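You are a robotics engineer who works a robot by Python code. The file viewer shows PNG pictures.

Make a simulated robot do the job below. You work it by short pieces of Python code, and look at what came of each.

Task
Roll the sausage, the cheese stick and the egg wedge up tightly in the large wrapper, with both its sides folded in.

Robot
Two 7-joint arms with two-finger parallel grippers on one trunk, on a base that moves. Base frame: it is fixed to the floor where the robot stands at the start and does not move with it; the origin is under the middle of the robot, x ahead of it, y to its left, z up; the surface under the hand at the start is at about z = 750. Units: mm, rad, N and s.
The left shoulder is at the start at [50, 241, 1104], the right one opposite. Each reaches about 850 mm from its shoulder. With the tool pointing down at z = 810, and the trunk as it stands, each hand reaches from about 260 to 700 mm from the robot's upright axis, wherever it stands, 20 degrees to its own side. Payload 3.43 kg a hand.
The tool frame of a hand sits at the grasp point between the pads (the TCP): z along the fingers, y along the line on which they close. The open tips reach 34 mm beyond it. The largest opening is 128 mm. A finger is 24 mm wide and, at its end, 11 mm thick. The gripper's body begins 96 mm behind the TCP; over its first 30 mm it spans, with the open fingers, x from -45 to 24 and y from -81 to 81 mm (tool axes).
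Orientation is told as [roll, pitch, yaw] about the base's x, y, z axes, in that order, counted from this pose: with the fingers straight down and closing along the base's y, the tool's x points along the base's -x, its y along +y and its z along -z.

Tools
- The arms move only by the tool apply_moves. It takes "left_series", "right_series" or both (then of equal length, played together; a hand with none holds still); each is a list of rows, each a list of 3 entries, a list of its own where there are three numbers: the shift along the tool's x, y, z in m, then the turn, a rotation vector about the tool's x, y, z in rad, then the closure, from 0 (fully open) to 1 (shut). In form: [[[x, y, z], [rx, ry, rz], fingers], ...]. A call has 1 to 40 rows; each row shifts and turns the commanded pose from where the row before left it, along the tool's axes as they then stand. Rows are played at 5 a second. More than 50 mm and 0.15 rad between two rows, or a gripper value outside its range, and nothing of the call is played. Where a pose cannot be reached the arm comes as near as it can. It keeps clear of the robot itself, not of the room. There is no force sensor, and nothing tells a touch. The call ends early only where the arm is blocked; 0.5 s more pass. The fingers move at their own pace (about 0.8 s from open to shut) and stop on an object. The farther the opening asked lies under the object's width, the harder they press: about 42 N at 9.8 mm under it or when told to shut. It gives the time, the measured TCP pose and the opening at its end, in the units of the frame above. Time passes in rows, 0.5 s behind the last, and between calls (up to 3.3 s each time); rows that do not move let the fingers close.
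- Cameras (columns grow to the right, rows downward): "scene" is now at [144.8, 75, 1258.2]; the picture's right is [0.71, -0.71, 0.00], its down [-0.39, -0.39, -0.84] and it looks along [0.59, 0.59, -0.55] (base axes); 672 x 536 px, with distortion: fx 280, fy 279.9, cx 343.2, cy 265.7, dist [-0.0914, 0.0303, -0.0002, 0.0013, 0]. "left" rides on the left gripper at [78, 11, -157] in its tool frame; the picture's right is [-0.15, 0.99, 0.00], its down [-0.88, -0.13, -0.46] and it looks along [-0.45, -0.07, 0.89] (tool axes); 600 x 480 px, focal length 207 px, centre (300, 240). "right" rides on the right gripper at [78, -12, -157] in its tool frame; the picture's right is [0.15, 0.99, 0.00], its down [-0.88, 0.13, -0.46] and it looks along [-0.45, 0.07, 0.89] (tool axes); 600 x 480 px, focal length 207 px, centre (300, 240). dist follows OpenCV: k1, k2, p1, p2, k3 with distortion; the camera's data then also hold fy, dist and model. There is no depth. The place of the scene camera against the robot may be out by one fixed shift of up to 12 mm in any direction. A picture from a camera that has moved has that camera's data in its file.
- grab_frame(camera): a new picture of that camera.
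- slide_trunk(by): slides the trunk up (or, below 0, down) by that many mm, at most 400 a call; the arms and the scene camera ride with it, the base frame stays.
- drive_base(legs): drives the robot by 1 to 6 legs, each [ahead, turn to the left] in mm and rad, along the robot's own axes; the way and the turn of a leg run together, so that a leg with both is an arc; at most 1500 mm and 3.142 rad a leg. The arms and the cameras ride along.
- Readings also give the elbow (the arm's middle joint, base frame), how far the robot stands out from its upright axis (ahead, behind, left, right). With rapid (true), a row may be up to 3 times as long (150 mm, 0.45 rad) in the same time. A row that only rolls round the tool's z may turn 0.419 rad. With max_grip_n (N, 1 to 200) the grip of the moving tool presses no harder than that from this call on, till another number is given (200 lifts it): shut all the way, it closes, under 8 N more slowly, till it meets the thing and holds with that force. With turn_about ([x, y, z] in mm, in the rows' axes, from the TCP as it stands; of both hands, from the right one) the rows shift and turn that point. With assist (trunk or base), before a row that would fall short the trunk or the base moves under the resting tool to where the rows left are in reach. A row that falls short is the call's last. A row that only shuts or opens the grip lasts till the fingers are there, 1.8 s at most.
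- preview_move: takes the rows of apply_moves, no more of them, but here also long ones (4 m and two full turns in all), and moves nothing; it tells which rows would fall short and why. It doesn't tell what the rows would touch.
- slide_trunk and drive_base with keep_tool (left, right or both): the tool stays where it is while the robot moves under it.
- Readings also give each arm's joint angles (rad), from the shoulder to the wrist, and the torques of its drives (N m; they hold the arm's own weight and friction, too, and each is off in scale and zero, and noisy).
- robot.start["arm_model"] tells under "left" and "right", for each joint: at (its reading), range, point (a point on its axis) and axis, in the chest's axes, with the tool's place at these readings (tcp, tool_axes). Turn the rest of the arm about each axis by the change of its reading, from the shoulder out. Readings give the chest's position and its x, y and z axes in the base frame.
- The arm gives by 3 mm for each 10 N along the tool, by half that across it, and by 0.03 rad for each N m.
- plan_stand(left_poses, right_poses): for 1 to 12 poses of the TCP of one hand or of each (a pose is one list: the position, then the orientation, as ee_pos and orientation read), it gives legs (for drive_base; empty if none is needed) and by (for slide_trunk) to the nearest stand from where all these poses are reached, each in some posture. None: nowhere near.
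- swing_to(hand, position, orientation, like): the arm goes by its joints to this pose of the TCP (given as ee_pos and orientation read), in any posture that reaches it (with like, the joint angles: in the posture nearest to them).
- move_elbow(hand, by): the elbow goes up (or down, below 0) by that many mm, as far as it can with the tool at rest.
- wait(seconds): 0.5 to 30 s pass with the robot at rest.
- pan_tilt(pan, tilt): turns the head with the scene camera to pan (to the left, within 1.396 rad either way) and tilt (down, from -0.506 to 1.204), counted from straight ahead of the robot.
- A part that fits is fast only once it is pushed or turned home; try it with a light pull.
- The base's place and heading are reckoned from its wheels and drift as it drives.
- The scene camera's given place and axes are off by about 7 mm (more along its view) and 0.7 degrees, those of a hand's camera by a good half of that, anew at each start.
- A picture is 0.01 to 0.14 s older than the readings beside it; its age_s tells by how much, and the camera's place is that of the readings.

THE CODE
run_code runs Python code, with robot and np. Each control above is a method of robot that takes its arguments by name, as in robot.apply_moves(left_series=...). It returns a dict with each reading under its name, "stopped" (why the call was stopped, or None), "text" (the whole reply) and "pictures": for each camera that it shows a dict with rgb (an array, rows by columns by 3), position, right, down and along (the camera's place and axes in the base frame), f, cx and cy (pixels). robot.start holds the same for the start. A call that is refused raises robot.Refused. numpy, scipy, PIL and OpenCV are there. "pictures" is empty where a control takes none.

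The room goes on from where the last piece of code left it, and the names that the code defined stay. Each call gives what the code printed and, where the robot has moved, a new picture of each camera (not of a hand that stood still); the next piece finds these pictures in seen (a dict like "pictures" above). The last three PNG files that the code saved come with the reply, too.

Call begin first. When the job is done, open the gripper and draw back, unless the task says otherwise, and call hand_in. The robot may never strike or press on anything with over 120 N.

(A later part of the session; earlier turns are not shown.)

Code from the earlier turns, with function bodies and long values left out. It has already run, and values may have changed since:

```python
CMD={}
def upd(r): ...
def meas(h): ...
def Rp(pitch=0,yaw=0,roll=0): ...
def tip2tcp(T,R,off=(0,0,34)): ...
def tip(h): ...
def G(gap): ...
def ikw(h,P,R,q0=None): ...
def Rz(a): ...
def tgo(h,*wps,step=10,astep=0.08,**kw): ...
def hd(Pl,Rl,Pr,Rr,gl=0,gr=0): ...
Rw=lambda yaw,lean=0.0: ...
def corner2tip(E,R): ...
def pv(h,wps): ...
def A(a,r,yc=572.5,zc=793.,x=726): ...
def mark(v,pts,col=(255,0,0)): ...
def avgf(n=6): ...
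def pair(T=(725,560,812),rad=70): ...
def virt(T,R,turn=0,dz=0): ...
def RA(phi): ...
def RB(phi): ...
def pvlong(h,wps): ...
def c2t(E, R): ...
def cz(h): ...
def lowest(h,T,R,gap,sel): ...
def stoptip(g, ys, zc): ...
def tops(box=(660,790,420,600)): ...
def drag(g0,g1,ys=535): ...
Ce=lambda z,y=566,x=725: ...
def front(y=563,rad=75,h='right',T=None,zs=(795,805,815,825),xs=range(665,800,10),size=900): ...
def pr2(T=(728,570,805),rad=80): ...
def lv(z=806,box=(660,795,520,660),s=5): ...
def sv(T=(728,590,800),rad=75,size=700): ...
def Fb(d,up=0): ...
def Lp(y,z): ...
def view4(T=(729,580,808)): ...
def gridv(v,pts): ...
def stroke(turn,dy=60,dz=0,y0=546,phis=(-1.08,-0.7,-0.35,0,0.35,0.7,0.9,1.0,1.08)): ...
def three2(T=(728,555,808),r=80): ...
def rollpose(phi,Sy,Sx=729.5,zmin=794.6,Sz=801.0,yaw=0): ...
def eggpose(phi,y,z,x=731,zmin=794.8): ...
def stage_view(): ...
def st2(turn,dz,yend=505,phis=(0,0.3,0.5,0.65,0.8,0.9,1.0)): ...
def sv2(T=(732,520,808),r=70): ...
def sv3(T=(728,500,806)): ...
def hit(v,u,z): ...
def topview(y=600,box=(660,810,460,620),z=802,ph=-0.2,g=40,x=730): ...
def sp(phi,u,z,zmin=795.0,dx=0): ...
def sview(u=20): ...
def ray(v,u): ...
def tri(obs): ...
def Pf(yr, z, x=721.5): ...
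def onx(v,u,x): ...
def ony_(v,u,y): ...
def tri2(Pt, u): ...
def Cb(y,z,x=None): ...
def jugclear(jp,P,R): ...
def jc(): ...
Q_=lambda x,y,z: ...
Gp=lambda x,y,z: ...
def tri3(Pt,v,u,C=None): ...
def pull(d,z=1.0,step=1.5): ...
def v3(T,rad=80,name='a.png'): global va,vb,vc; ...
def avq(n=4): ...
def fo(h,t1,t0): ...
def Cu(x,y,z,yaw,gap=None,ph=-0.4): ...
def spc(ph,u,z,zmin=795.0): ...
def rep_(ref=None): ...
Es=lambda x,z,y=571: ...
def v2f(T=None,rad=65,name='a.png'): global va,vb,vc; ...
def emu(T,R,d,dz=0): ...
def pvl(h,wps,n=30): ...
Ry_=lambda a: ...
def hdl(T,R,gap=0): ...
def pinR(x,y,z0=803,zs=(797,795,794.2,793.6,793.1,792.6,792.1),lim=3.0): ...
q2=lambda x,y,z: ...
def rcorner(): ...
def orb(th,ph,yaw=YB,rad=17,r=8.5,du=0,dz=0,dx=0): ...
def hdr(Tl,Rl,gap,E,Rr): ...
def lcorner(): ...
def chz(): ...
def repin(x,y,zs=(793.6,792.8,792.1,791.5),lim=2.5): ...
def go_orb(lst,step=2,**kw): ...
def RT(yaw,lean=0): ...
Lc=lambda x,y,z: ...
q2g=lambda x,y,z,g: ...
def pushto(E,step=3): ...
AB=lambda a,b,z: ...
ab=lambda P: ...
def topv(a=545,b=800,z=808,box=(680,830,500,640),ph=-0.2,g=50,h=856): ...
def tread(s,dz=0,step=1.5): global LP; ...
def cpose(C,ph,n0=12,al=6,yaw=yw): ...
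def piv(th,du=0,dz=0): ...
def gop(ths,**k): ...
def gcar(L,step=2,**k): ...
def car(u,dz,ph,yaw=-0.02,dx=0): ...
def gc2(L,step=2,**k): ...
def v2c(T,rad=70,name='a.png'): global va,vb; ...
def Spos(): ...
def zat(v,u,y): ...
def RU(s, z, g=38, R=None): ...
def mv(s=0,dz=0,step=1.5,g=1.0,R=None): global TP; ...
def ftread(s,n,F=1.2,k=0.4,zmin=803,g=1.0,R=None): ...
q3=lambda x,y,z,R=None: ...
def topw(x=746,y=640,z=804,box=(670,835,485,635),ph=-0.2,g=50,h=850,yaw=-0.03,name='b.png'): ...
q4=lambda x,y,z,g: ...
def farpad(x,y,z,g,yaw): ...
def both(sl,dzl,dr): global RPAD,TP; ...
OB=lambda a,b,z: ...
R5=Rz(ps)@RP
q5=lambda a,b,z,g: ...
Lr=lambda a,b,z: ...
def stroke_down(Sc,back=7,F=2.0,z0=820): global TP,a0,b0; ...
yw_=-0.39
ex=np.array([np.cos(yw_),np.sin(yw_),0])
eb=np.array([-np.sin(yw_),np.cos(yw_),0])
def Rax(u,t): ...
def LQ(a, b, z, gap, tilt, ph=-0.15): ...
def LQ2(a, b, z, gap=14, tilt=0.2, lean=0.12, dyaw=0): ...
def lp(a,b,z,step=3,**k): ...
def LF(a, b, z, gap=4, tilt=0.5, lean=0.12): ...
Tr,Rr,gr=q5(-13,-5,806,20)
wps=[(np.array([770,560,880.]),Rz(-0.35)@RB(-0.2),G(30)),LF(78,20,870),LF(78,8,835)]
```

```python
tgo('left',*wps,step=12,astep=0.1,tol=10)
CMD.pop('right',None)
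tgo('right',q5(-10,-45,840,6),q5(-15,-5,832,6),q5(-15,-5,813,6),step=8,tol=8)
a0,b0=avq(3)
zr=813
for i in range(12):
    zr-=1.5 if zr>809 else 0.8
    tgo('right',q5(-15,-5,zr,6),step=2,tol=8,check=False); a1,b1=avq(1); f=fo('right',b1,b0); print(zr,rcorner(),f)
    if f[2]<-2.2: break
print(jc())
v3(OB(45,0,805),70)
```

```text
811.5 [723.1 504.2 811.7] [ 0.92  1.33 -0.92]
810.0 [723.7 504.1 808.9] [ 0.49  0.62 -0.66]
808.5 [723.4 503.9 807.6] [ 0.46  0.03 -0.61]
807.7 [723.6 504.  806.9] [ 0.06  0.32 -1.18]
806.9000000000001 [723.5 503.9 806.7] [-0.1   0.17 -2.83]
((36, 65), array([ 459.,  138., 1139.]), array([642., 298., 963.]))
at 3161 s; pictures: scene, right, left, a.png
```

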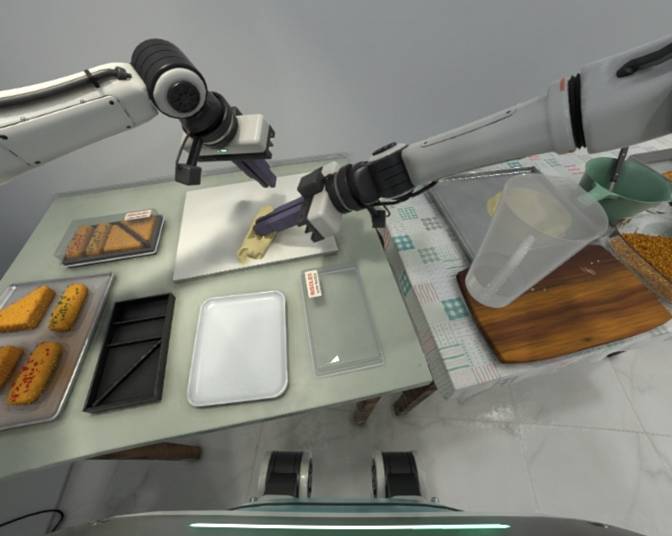

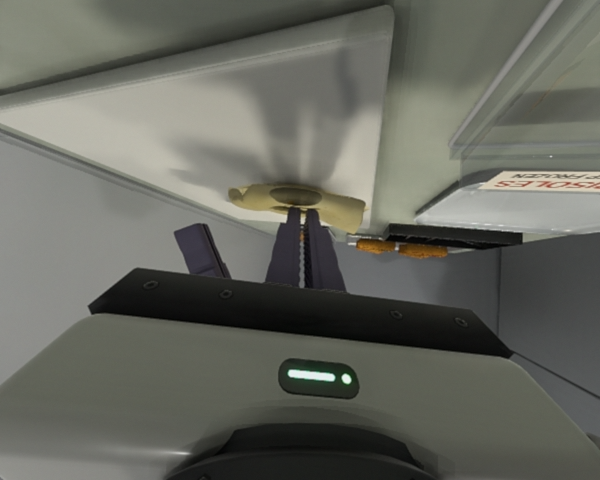

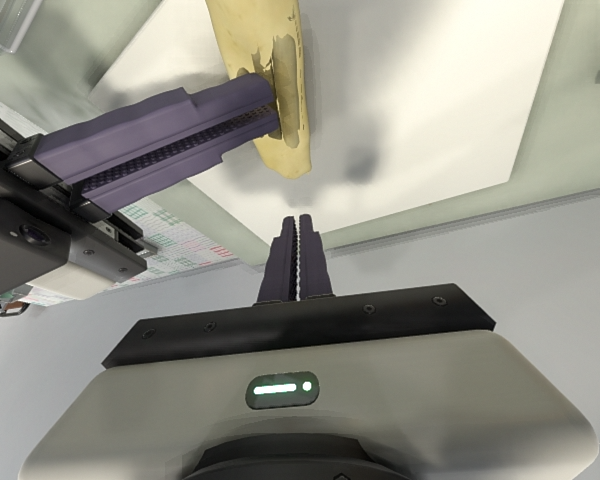

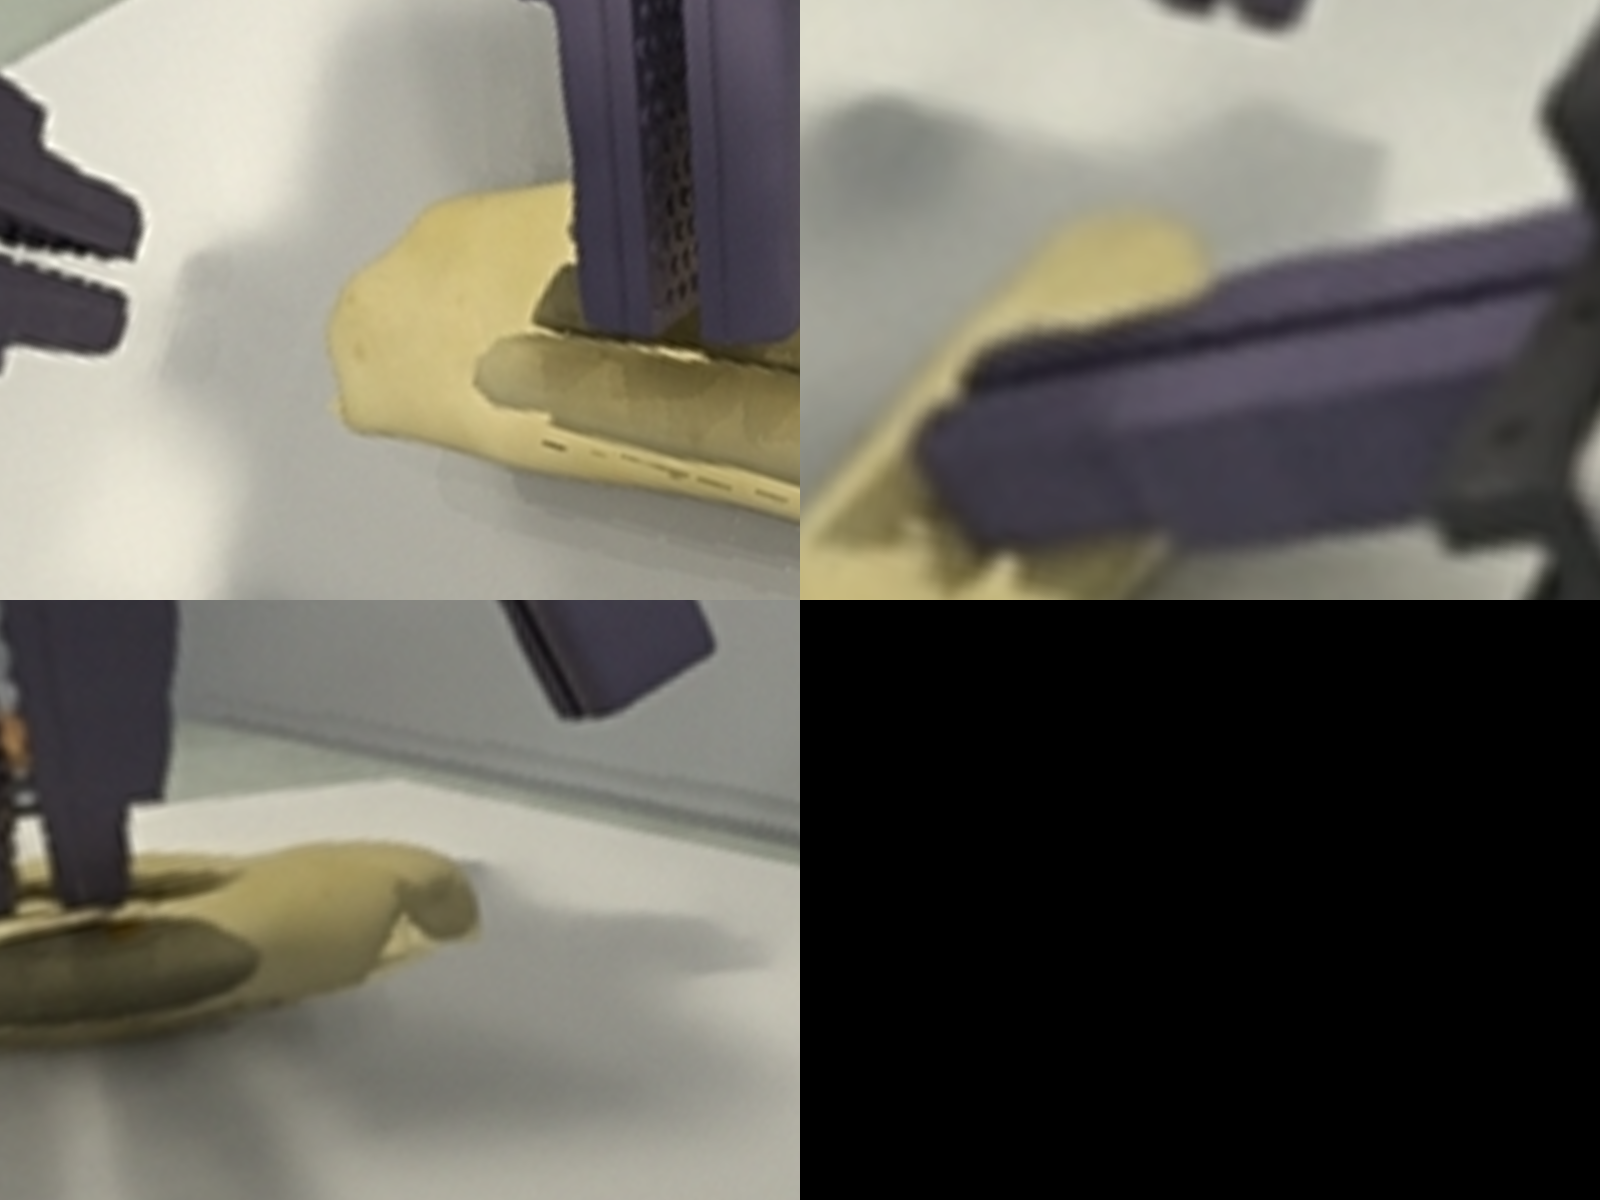

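```python
def lf(a,b,z,step=3,**k):
    tgo('left',LF(a,b,z,**k),step=step,check=False,tol=8,margin=2); a1,b1=avq(1)
    P,R=meas('left'); low_=lowest('left',tip('left'),R,k.get('gap',4),lambda X:X[:,2]<900)
    f=fo('left',a1,a0); print((a,b,z),np.round(low_,1),f,fo('right',b1,b0)); return f
tgo('left',LF(82,10,812),LF(80,10,799),step=5,tol=8)
a0,b0=avq(3)
for a,z in ((78,795.5),(74,794.5),(70,794.3),(66,794.3),(62,794.3),(58,794.3)):
    f=lf(a,10,z)
    if np.linalg.norm(f)>4: break
v3(OB(45,0,805),70)
```

```text
(78, 10, 795.5) [820.8 494.  793.6] [ 0.02 -0.06  0.09] [0.13 0.05 0.07]
(74, 10, 794.5) [818.5 494.6 792.1] [-0.23  0.36  0.43] [-0.25 -0.27  0.06]
(70, 10, 794.3) [814.6 496.7 791.9] [-0.25  0.2  -0.09] [0.07 0.13 0.2 ]
(66, 10, 794.3) [810.5 497.2 791.4] [ 0.1   0.18 -0.16] [-0.02  0.01  0.17]
(62, 10, 794.3) [806.8 498.2 791.4] [ 0.23 -0.39 -0.72] [-1.54 -1.14  1.01]
(58, 10, 794.3) [804.  500.6 791.8] [ 0.13  0.08 -0.51] [ 0.7   0.39 -0.24]
at 3172 s; pictures: scene, left, a.png
```

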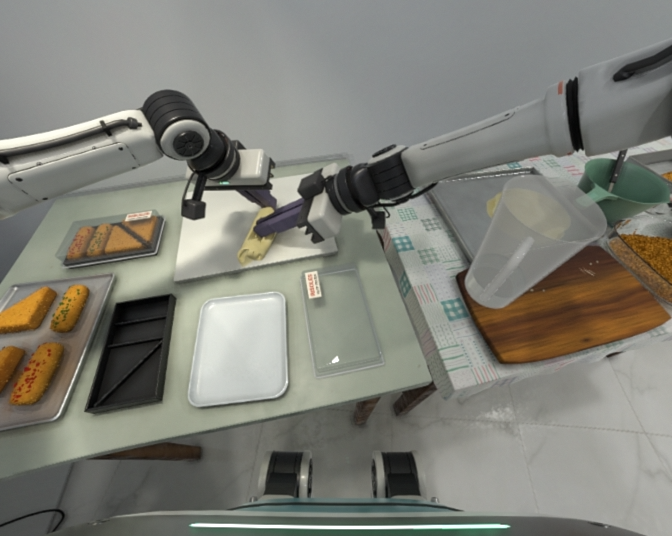

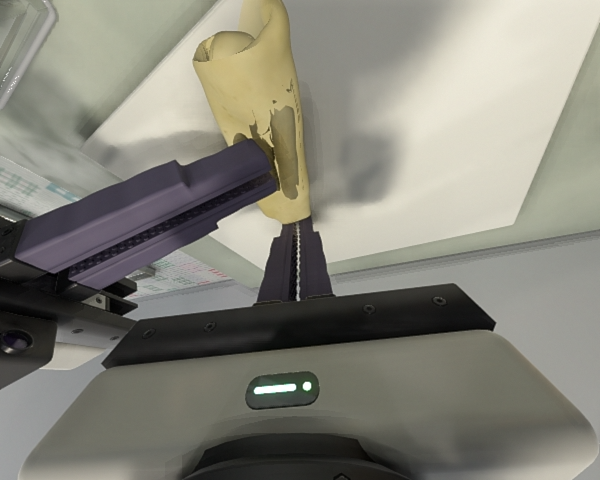

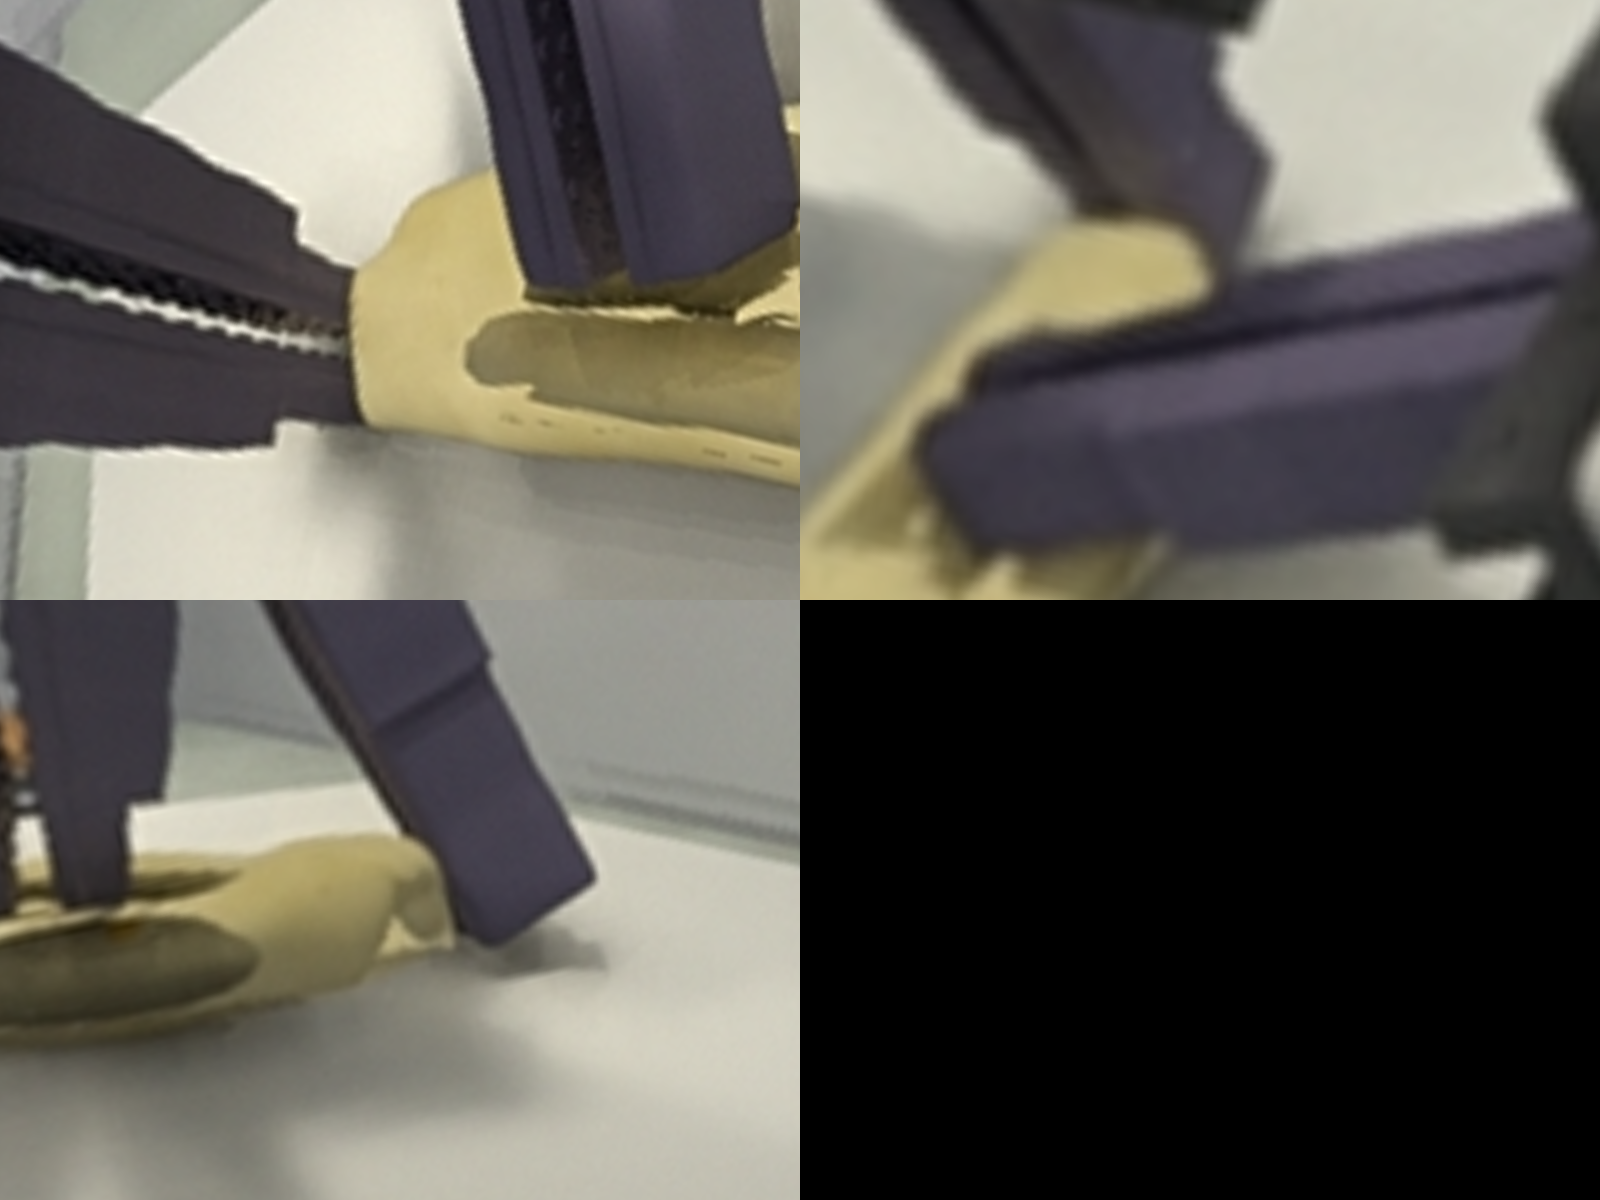

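```python
for a,z in ((54,794.4),(50,794.4),(46,794.4)):
    f=lf(a,10,z)
    if np.linalg.norm(f)>4: break
v3(OB(40,0,805),70)
```

```text
(54, 10, 794.4) [799.7 502.4 793.2] [ 0.26 -0.41 -0.93] [-0.32 -0.25 -0.18]
(50, 10, 794.4) [797.3 504.2 792. ] [-0.   -0.35 -0.98] [-0.85 -1.04  0.71]
(46, 10, 794.4) [793.  505.  793.6] [-0.7   0.06 -1.43] [-0.59 -0.48  0.23]
at 3176 s; pictures: scene, left, a.png
```

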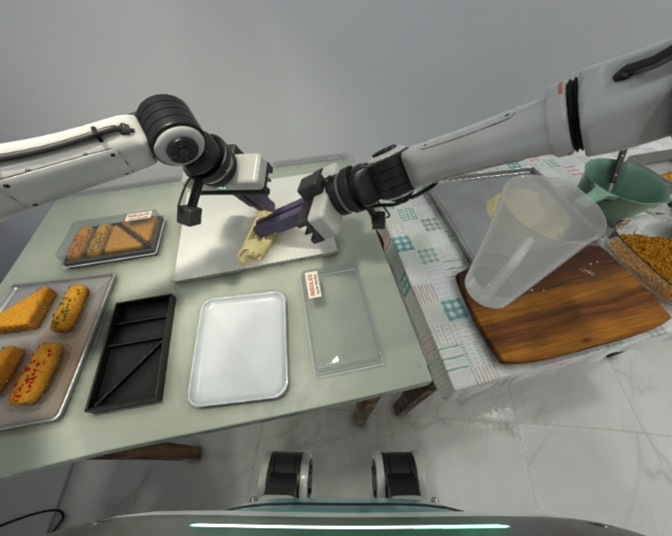

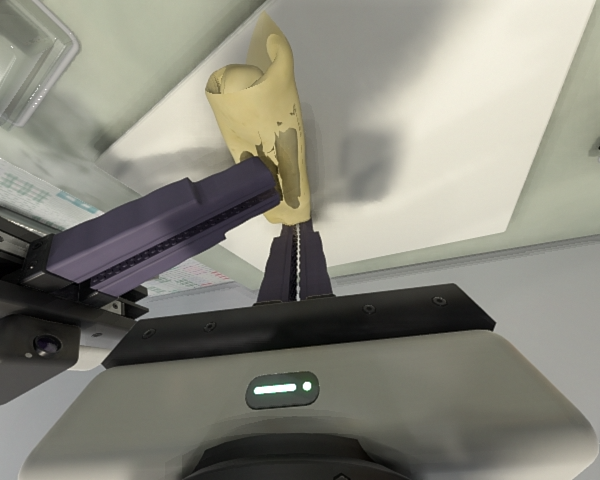

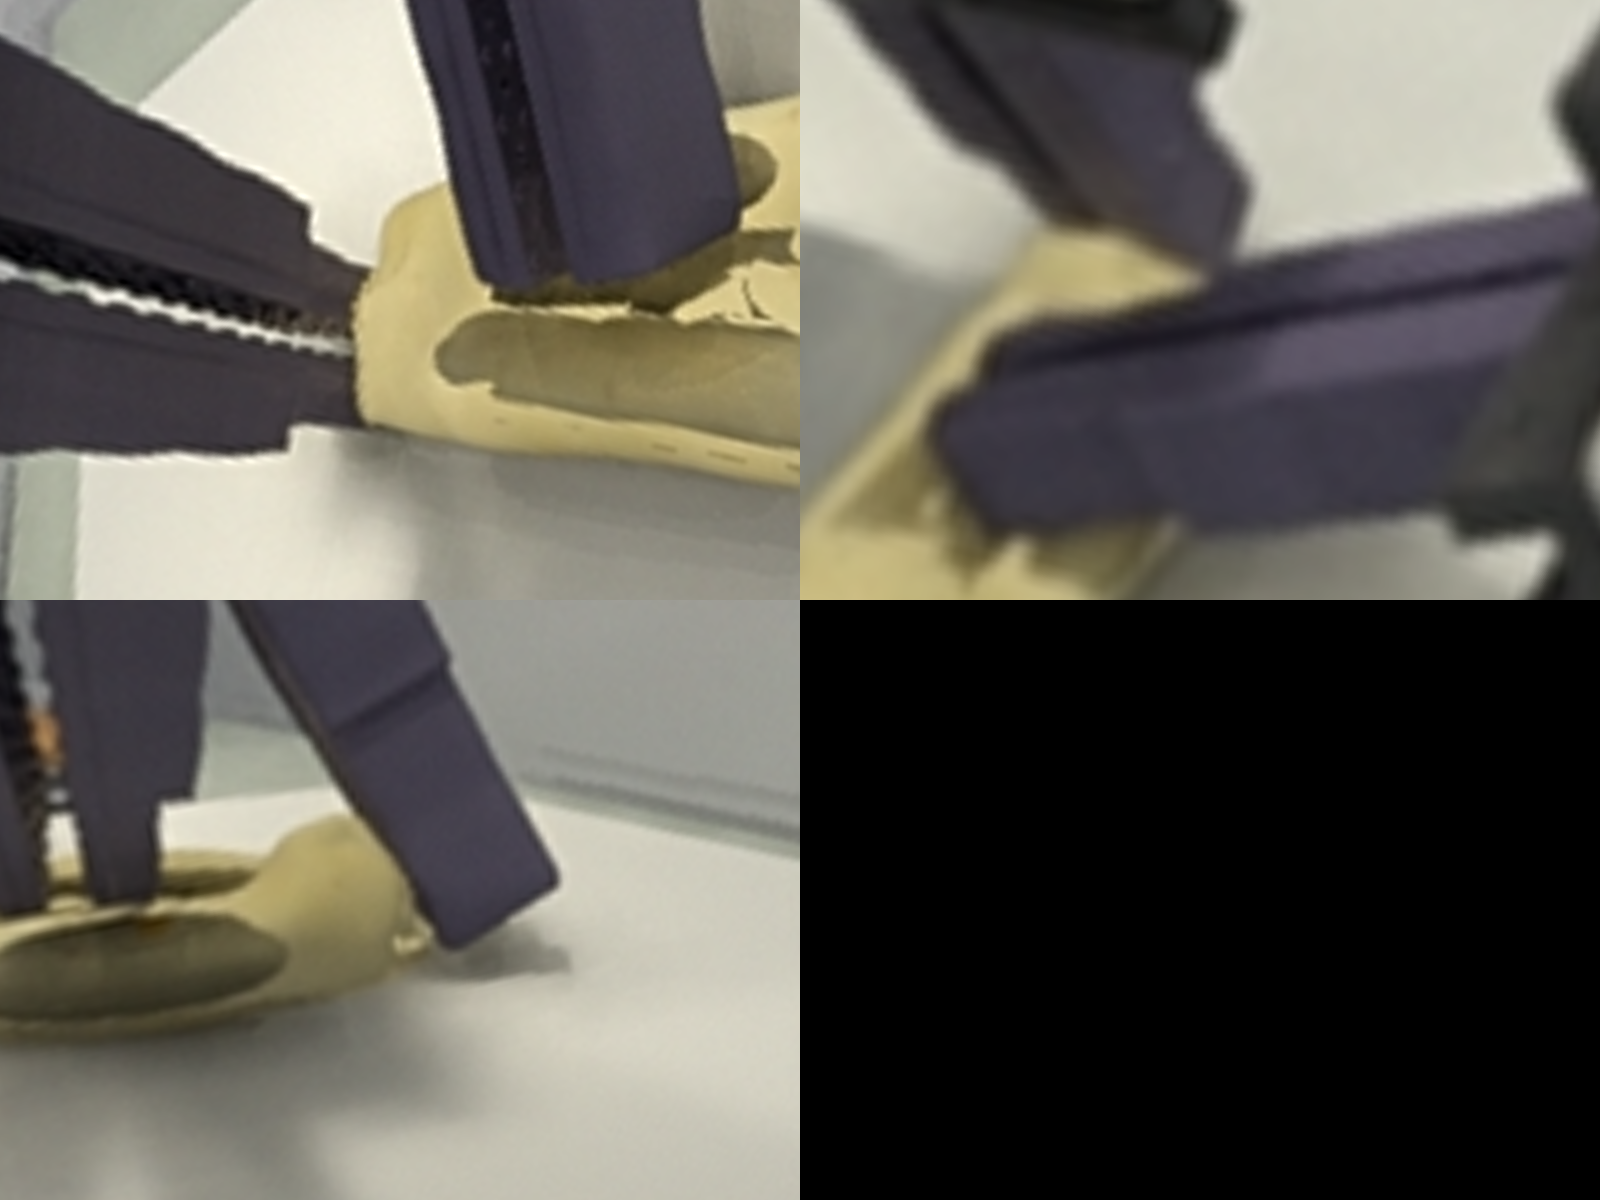

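```python
upd(robot.wait(seconds=25))
a1,b1=avq(2); print(fo('left',a1,a0))
tgo('left',LF(52,10,795.5),LF(66,10,800),LF(82,10,812),step=3,tol=8)
v3(OB(45,0,805),70)
```

```text
[-0.45  0.33 -0.98]
at 3205 s; pictures: scene, left, a.png
```

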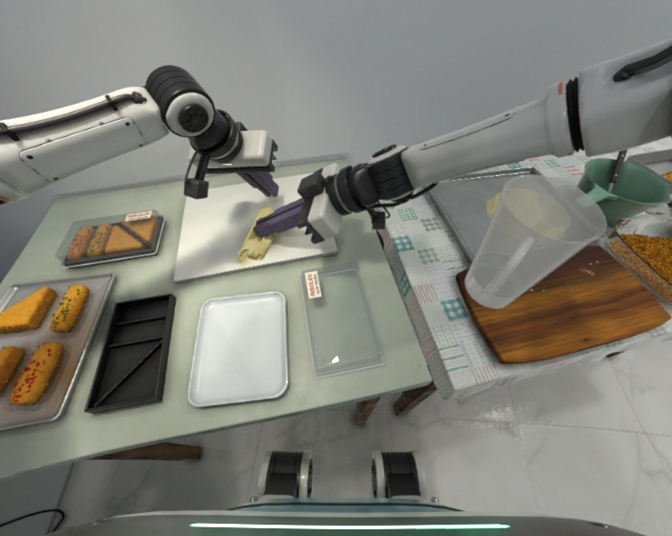

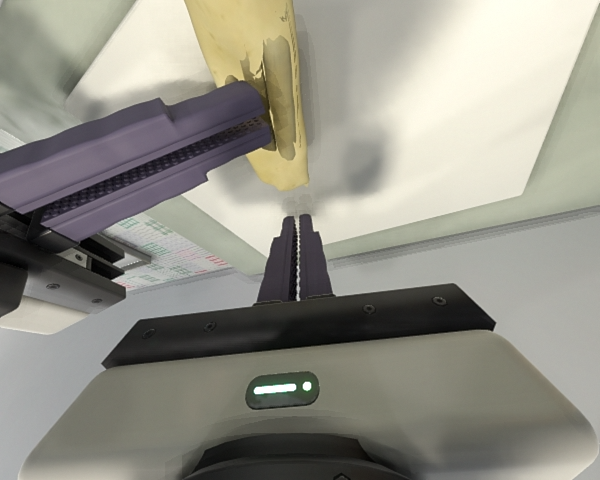

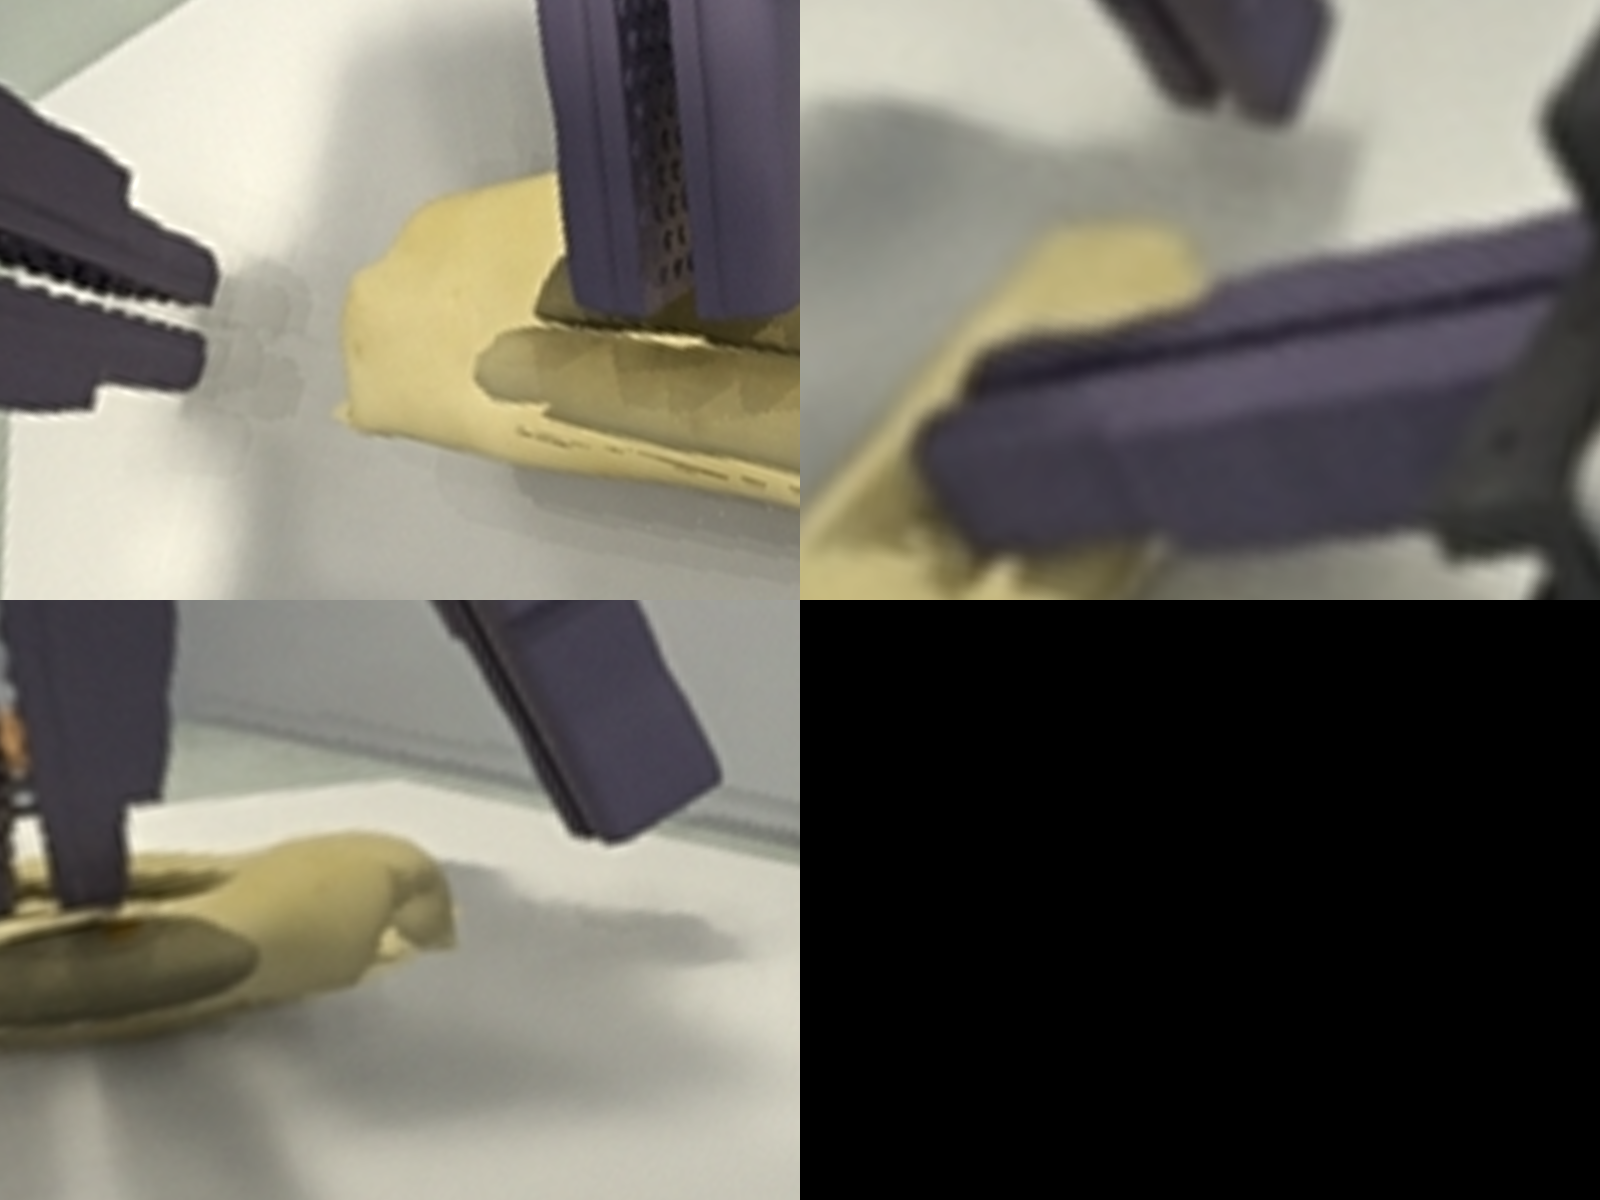

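```python
for k in range(2):
    tgo('left',LF(70,10,806),LF(58,10,805),step=4,tol=8)
    a0,b0=avq(1)
    for a,z in ((52,805),(47,804),(46,800),(45,797),(44,794.6)):
        f=lf(a,10,z,step=2)
        if np.linalg.norm(f)>5: break
    upd(robot.wait(seconds=3))
    if k==1: v3(OB(45,0,805),70,'b.png')
    tgo('left',LF(52,10,795.5),LF(66,10,798),LF(76,10,806),step=3,tol=8)
tgo('left',LF(82,10,812),step=4,tol=8)
v3(OB(45,0,805),70)
```

```text
(52, 10, 805) [797.7 502.8 803.2] [-1.02  1.14  0.83] [-1.52 -0.57  0.05]
(47, 10, 804) [793.2 504.4 801.7] [-0.55  0.46  0.05] [-1.44 -0.34  0.28]
(46, 10, 800) [792.4 506.5 797.3] [-0.91  0.75  0.06] [-0.38  0.25 -0.59]
(45, 10, 797) [791.8 504.8 795.9] [-1.33  0.93 -0.04] [-0.44  0.06  0.07]
(44, 10, 794.6) [789.7 507.2 793.7] [-2.04  1.19 -1.8 ] [-0.83 -0.48 -0.04]
(52, 10, 805) [797.  503.  802.9] [-0.4   0.04 -0.04] [-0.37 -0.51 -0.07]
(47, 10, 804) [793.8 504.3 801.1] [ 0.46 -0.12 -0.82] [0.84 0.66 0.2 ]
(46, 10, 800) [791.5 505.5 798.5] [-0.24  0.31 -0.64] [-0.52 -1.02  0.84]
(45, 10, 797) [792.6 506.  794.3] [-0.45  0.25 -1.38] [-0.03 -0.76  0.1 ]
(44, 10, 794.6) [790.9 505.5 792.9] [-1.08  0.75 -2.44] [-0.69 -0.83  0.4 ]
at 3236 s; pictures: scene, b.png, a.png
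```

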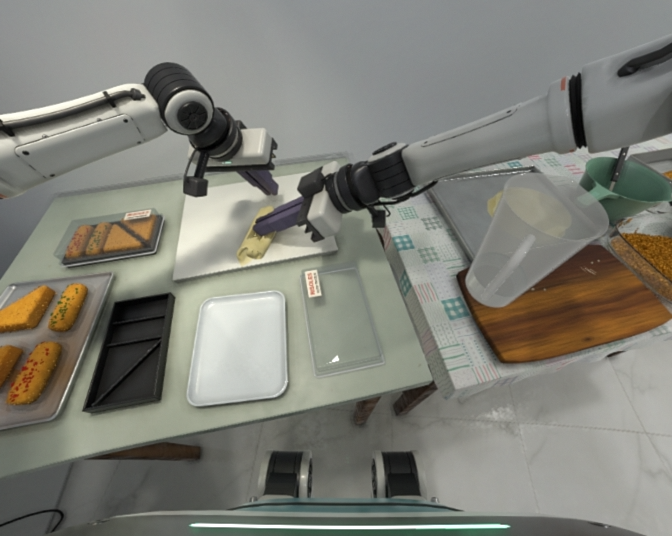

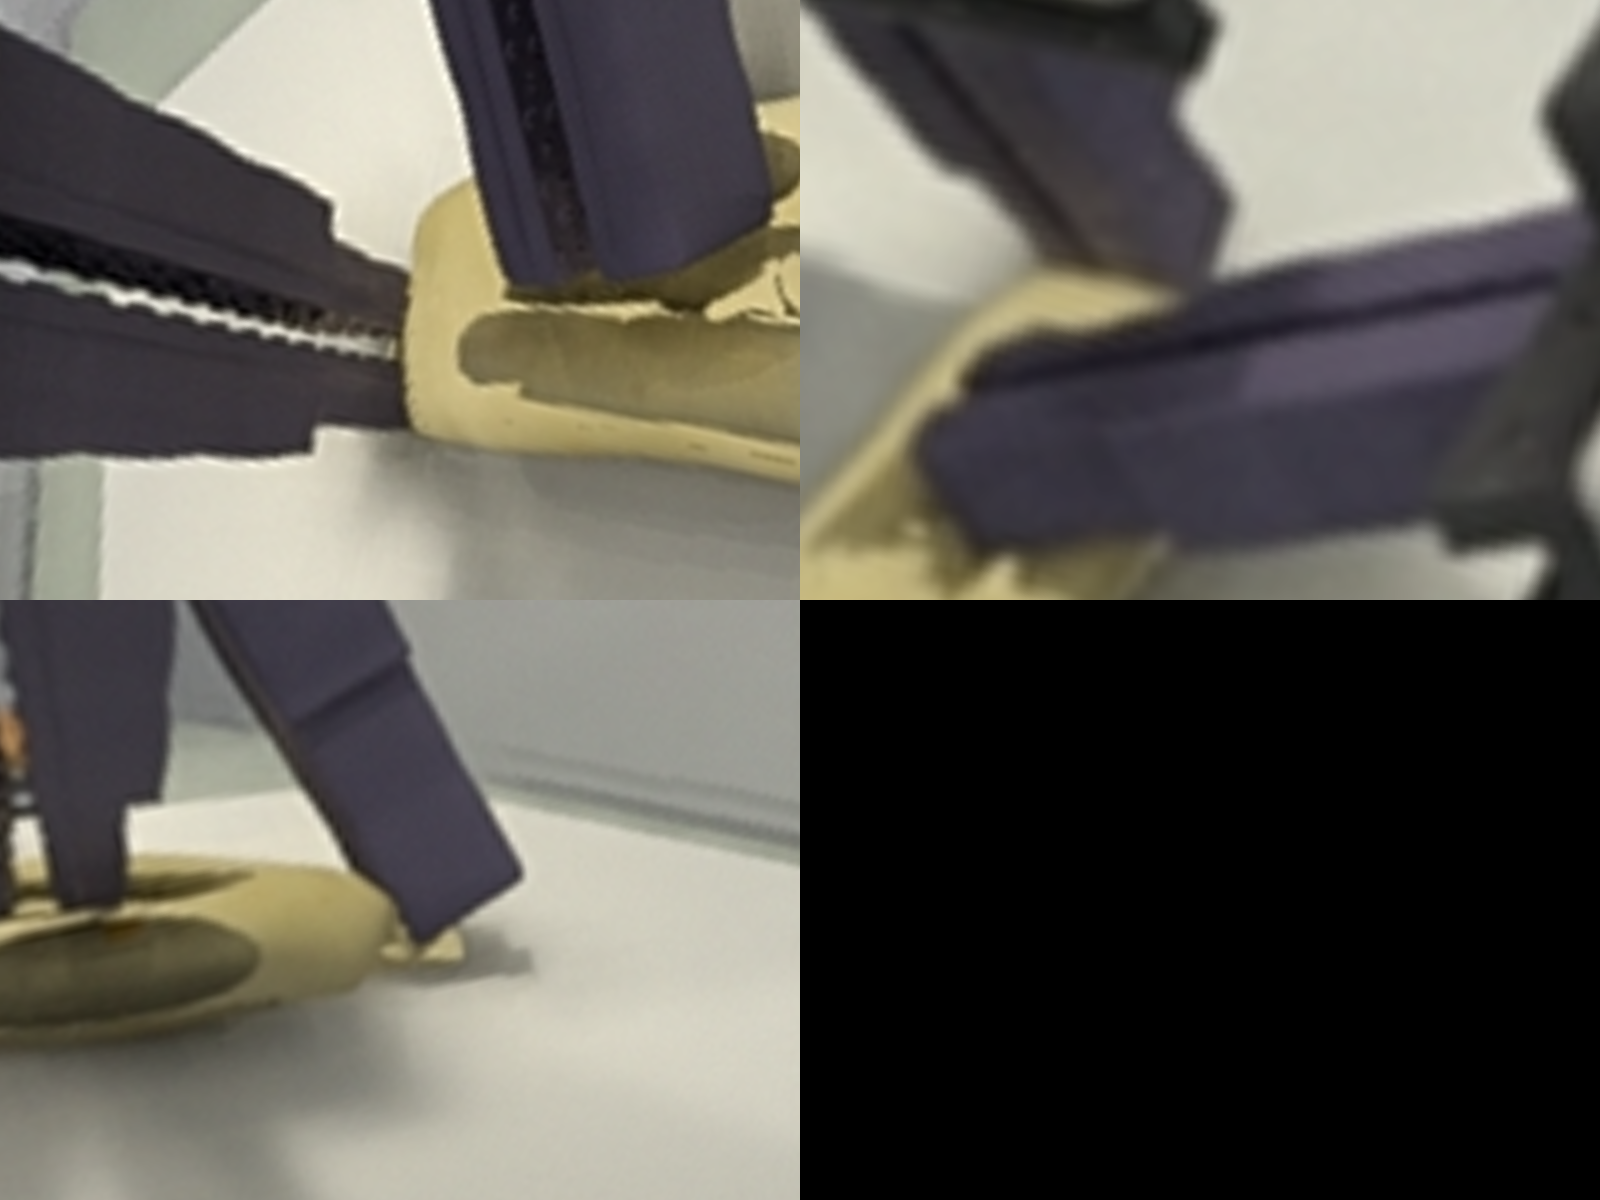

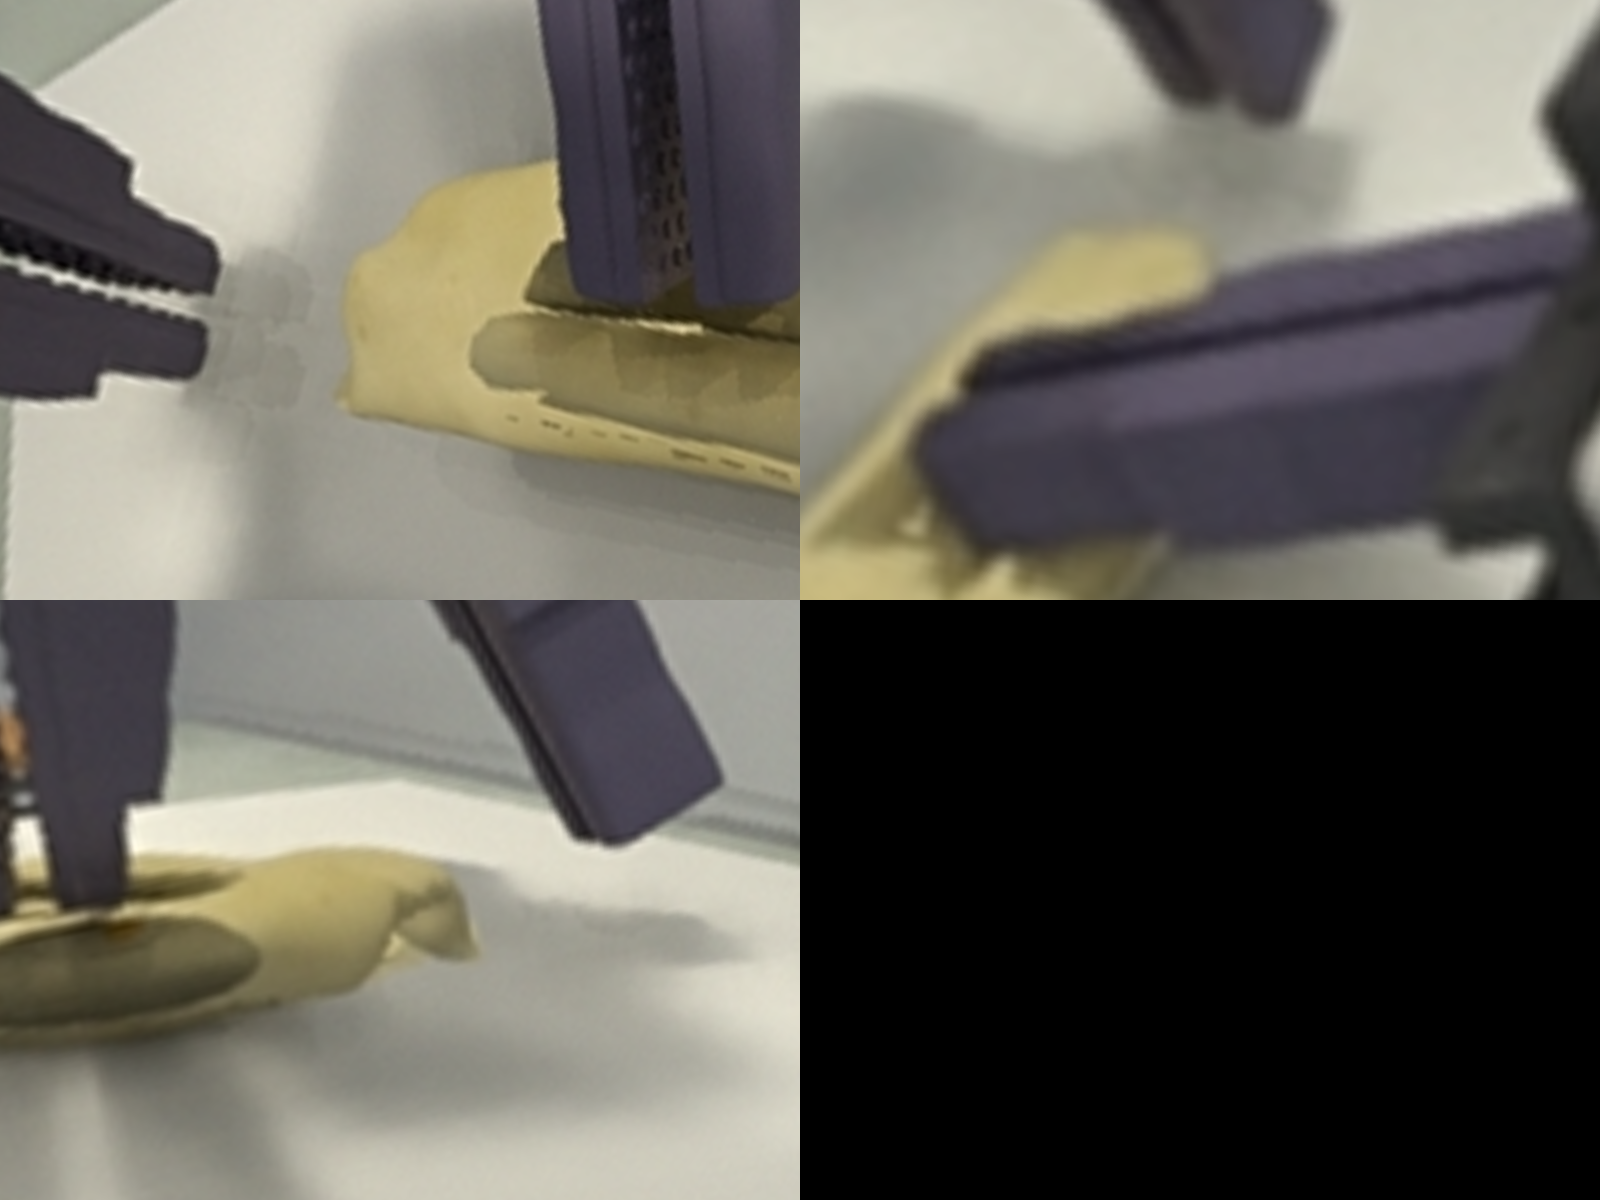

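```python
tgo('left',LF(82,9,805,tilt=0.3),LF(78,9,796,tilt=0.3),step=4,tol=8)
a0,b0=avq(2)
for a,z in ((72,794.2),(66,794.0),(60,794.0),(54,794.0),(49,794.1),(45,794.2),(42,794.3),(39.5,794.3)):
    f=lf(a,9,z,step=2,tilt=0.3)
    if np.linalg.norm(f)>4: break
v3(OB(45,0,805),70,'b.png')
upd(robot.wait(seconds=20))
tgo('left',LF(50,9,796,tilt=0.3),LF(66,9,802,tilt=0.3),LF(82,10,812),step=3,tol=8)
v3(OB(45,0,805),70)
```

```text
(72, 9, 794.2) [815.8 495.5 791.7] [-1.36  0.83 -1.48] [-0.17 -0.02 -0.47]
(66, 9, 794.0) [810.9 496.6 792. ] [-1.89  0.25 -2.51] [ 1.35  0.99 -1.19]
(60, 9, 794.0) [805.9 499.5 790.8] [-1.62  0.11 -2.93] [ 1.1   0.53 -1.27]
(54, 9, 794.0) [799.2 500.  793.4] [-1.42  0.04 -3.06] [ 0.26 -0.07 -0.29]
(49, 9, 794.1) [794.2 501.9 790.5] [-1.77  0.6  -2.74] [ 1.07 -0.42 -0.71]
(45, 9, 794.2) [792.3 504.3 791.3] [-1.92  0.45 -2.91] [ 1.73  0.56 -0.89]
(42, 9, 794.3) [789.4 504.9 791.1] [-1.57  0.08 -3.43] [ 1.28  0.48 -1.27]
(39.5, 9, 794.3) [787.  506.8 791. ] [-1.82  1.22 -3.25] [ 0.05 -0.91 -0.04]
at 3273 s; pictures: scene, b.png, a.png
```

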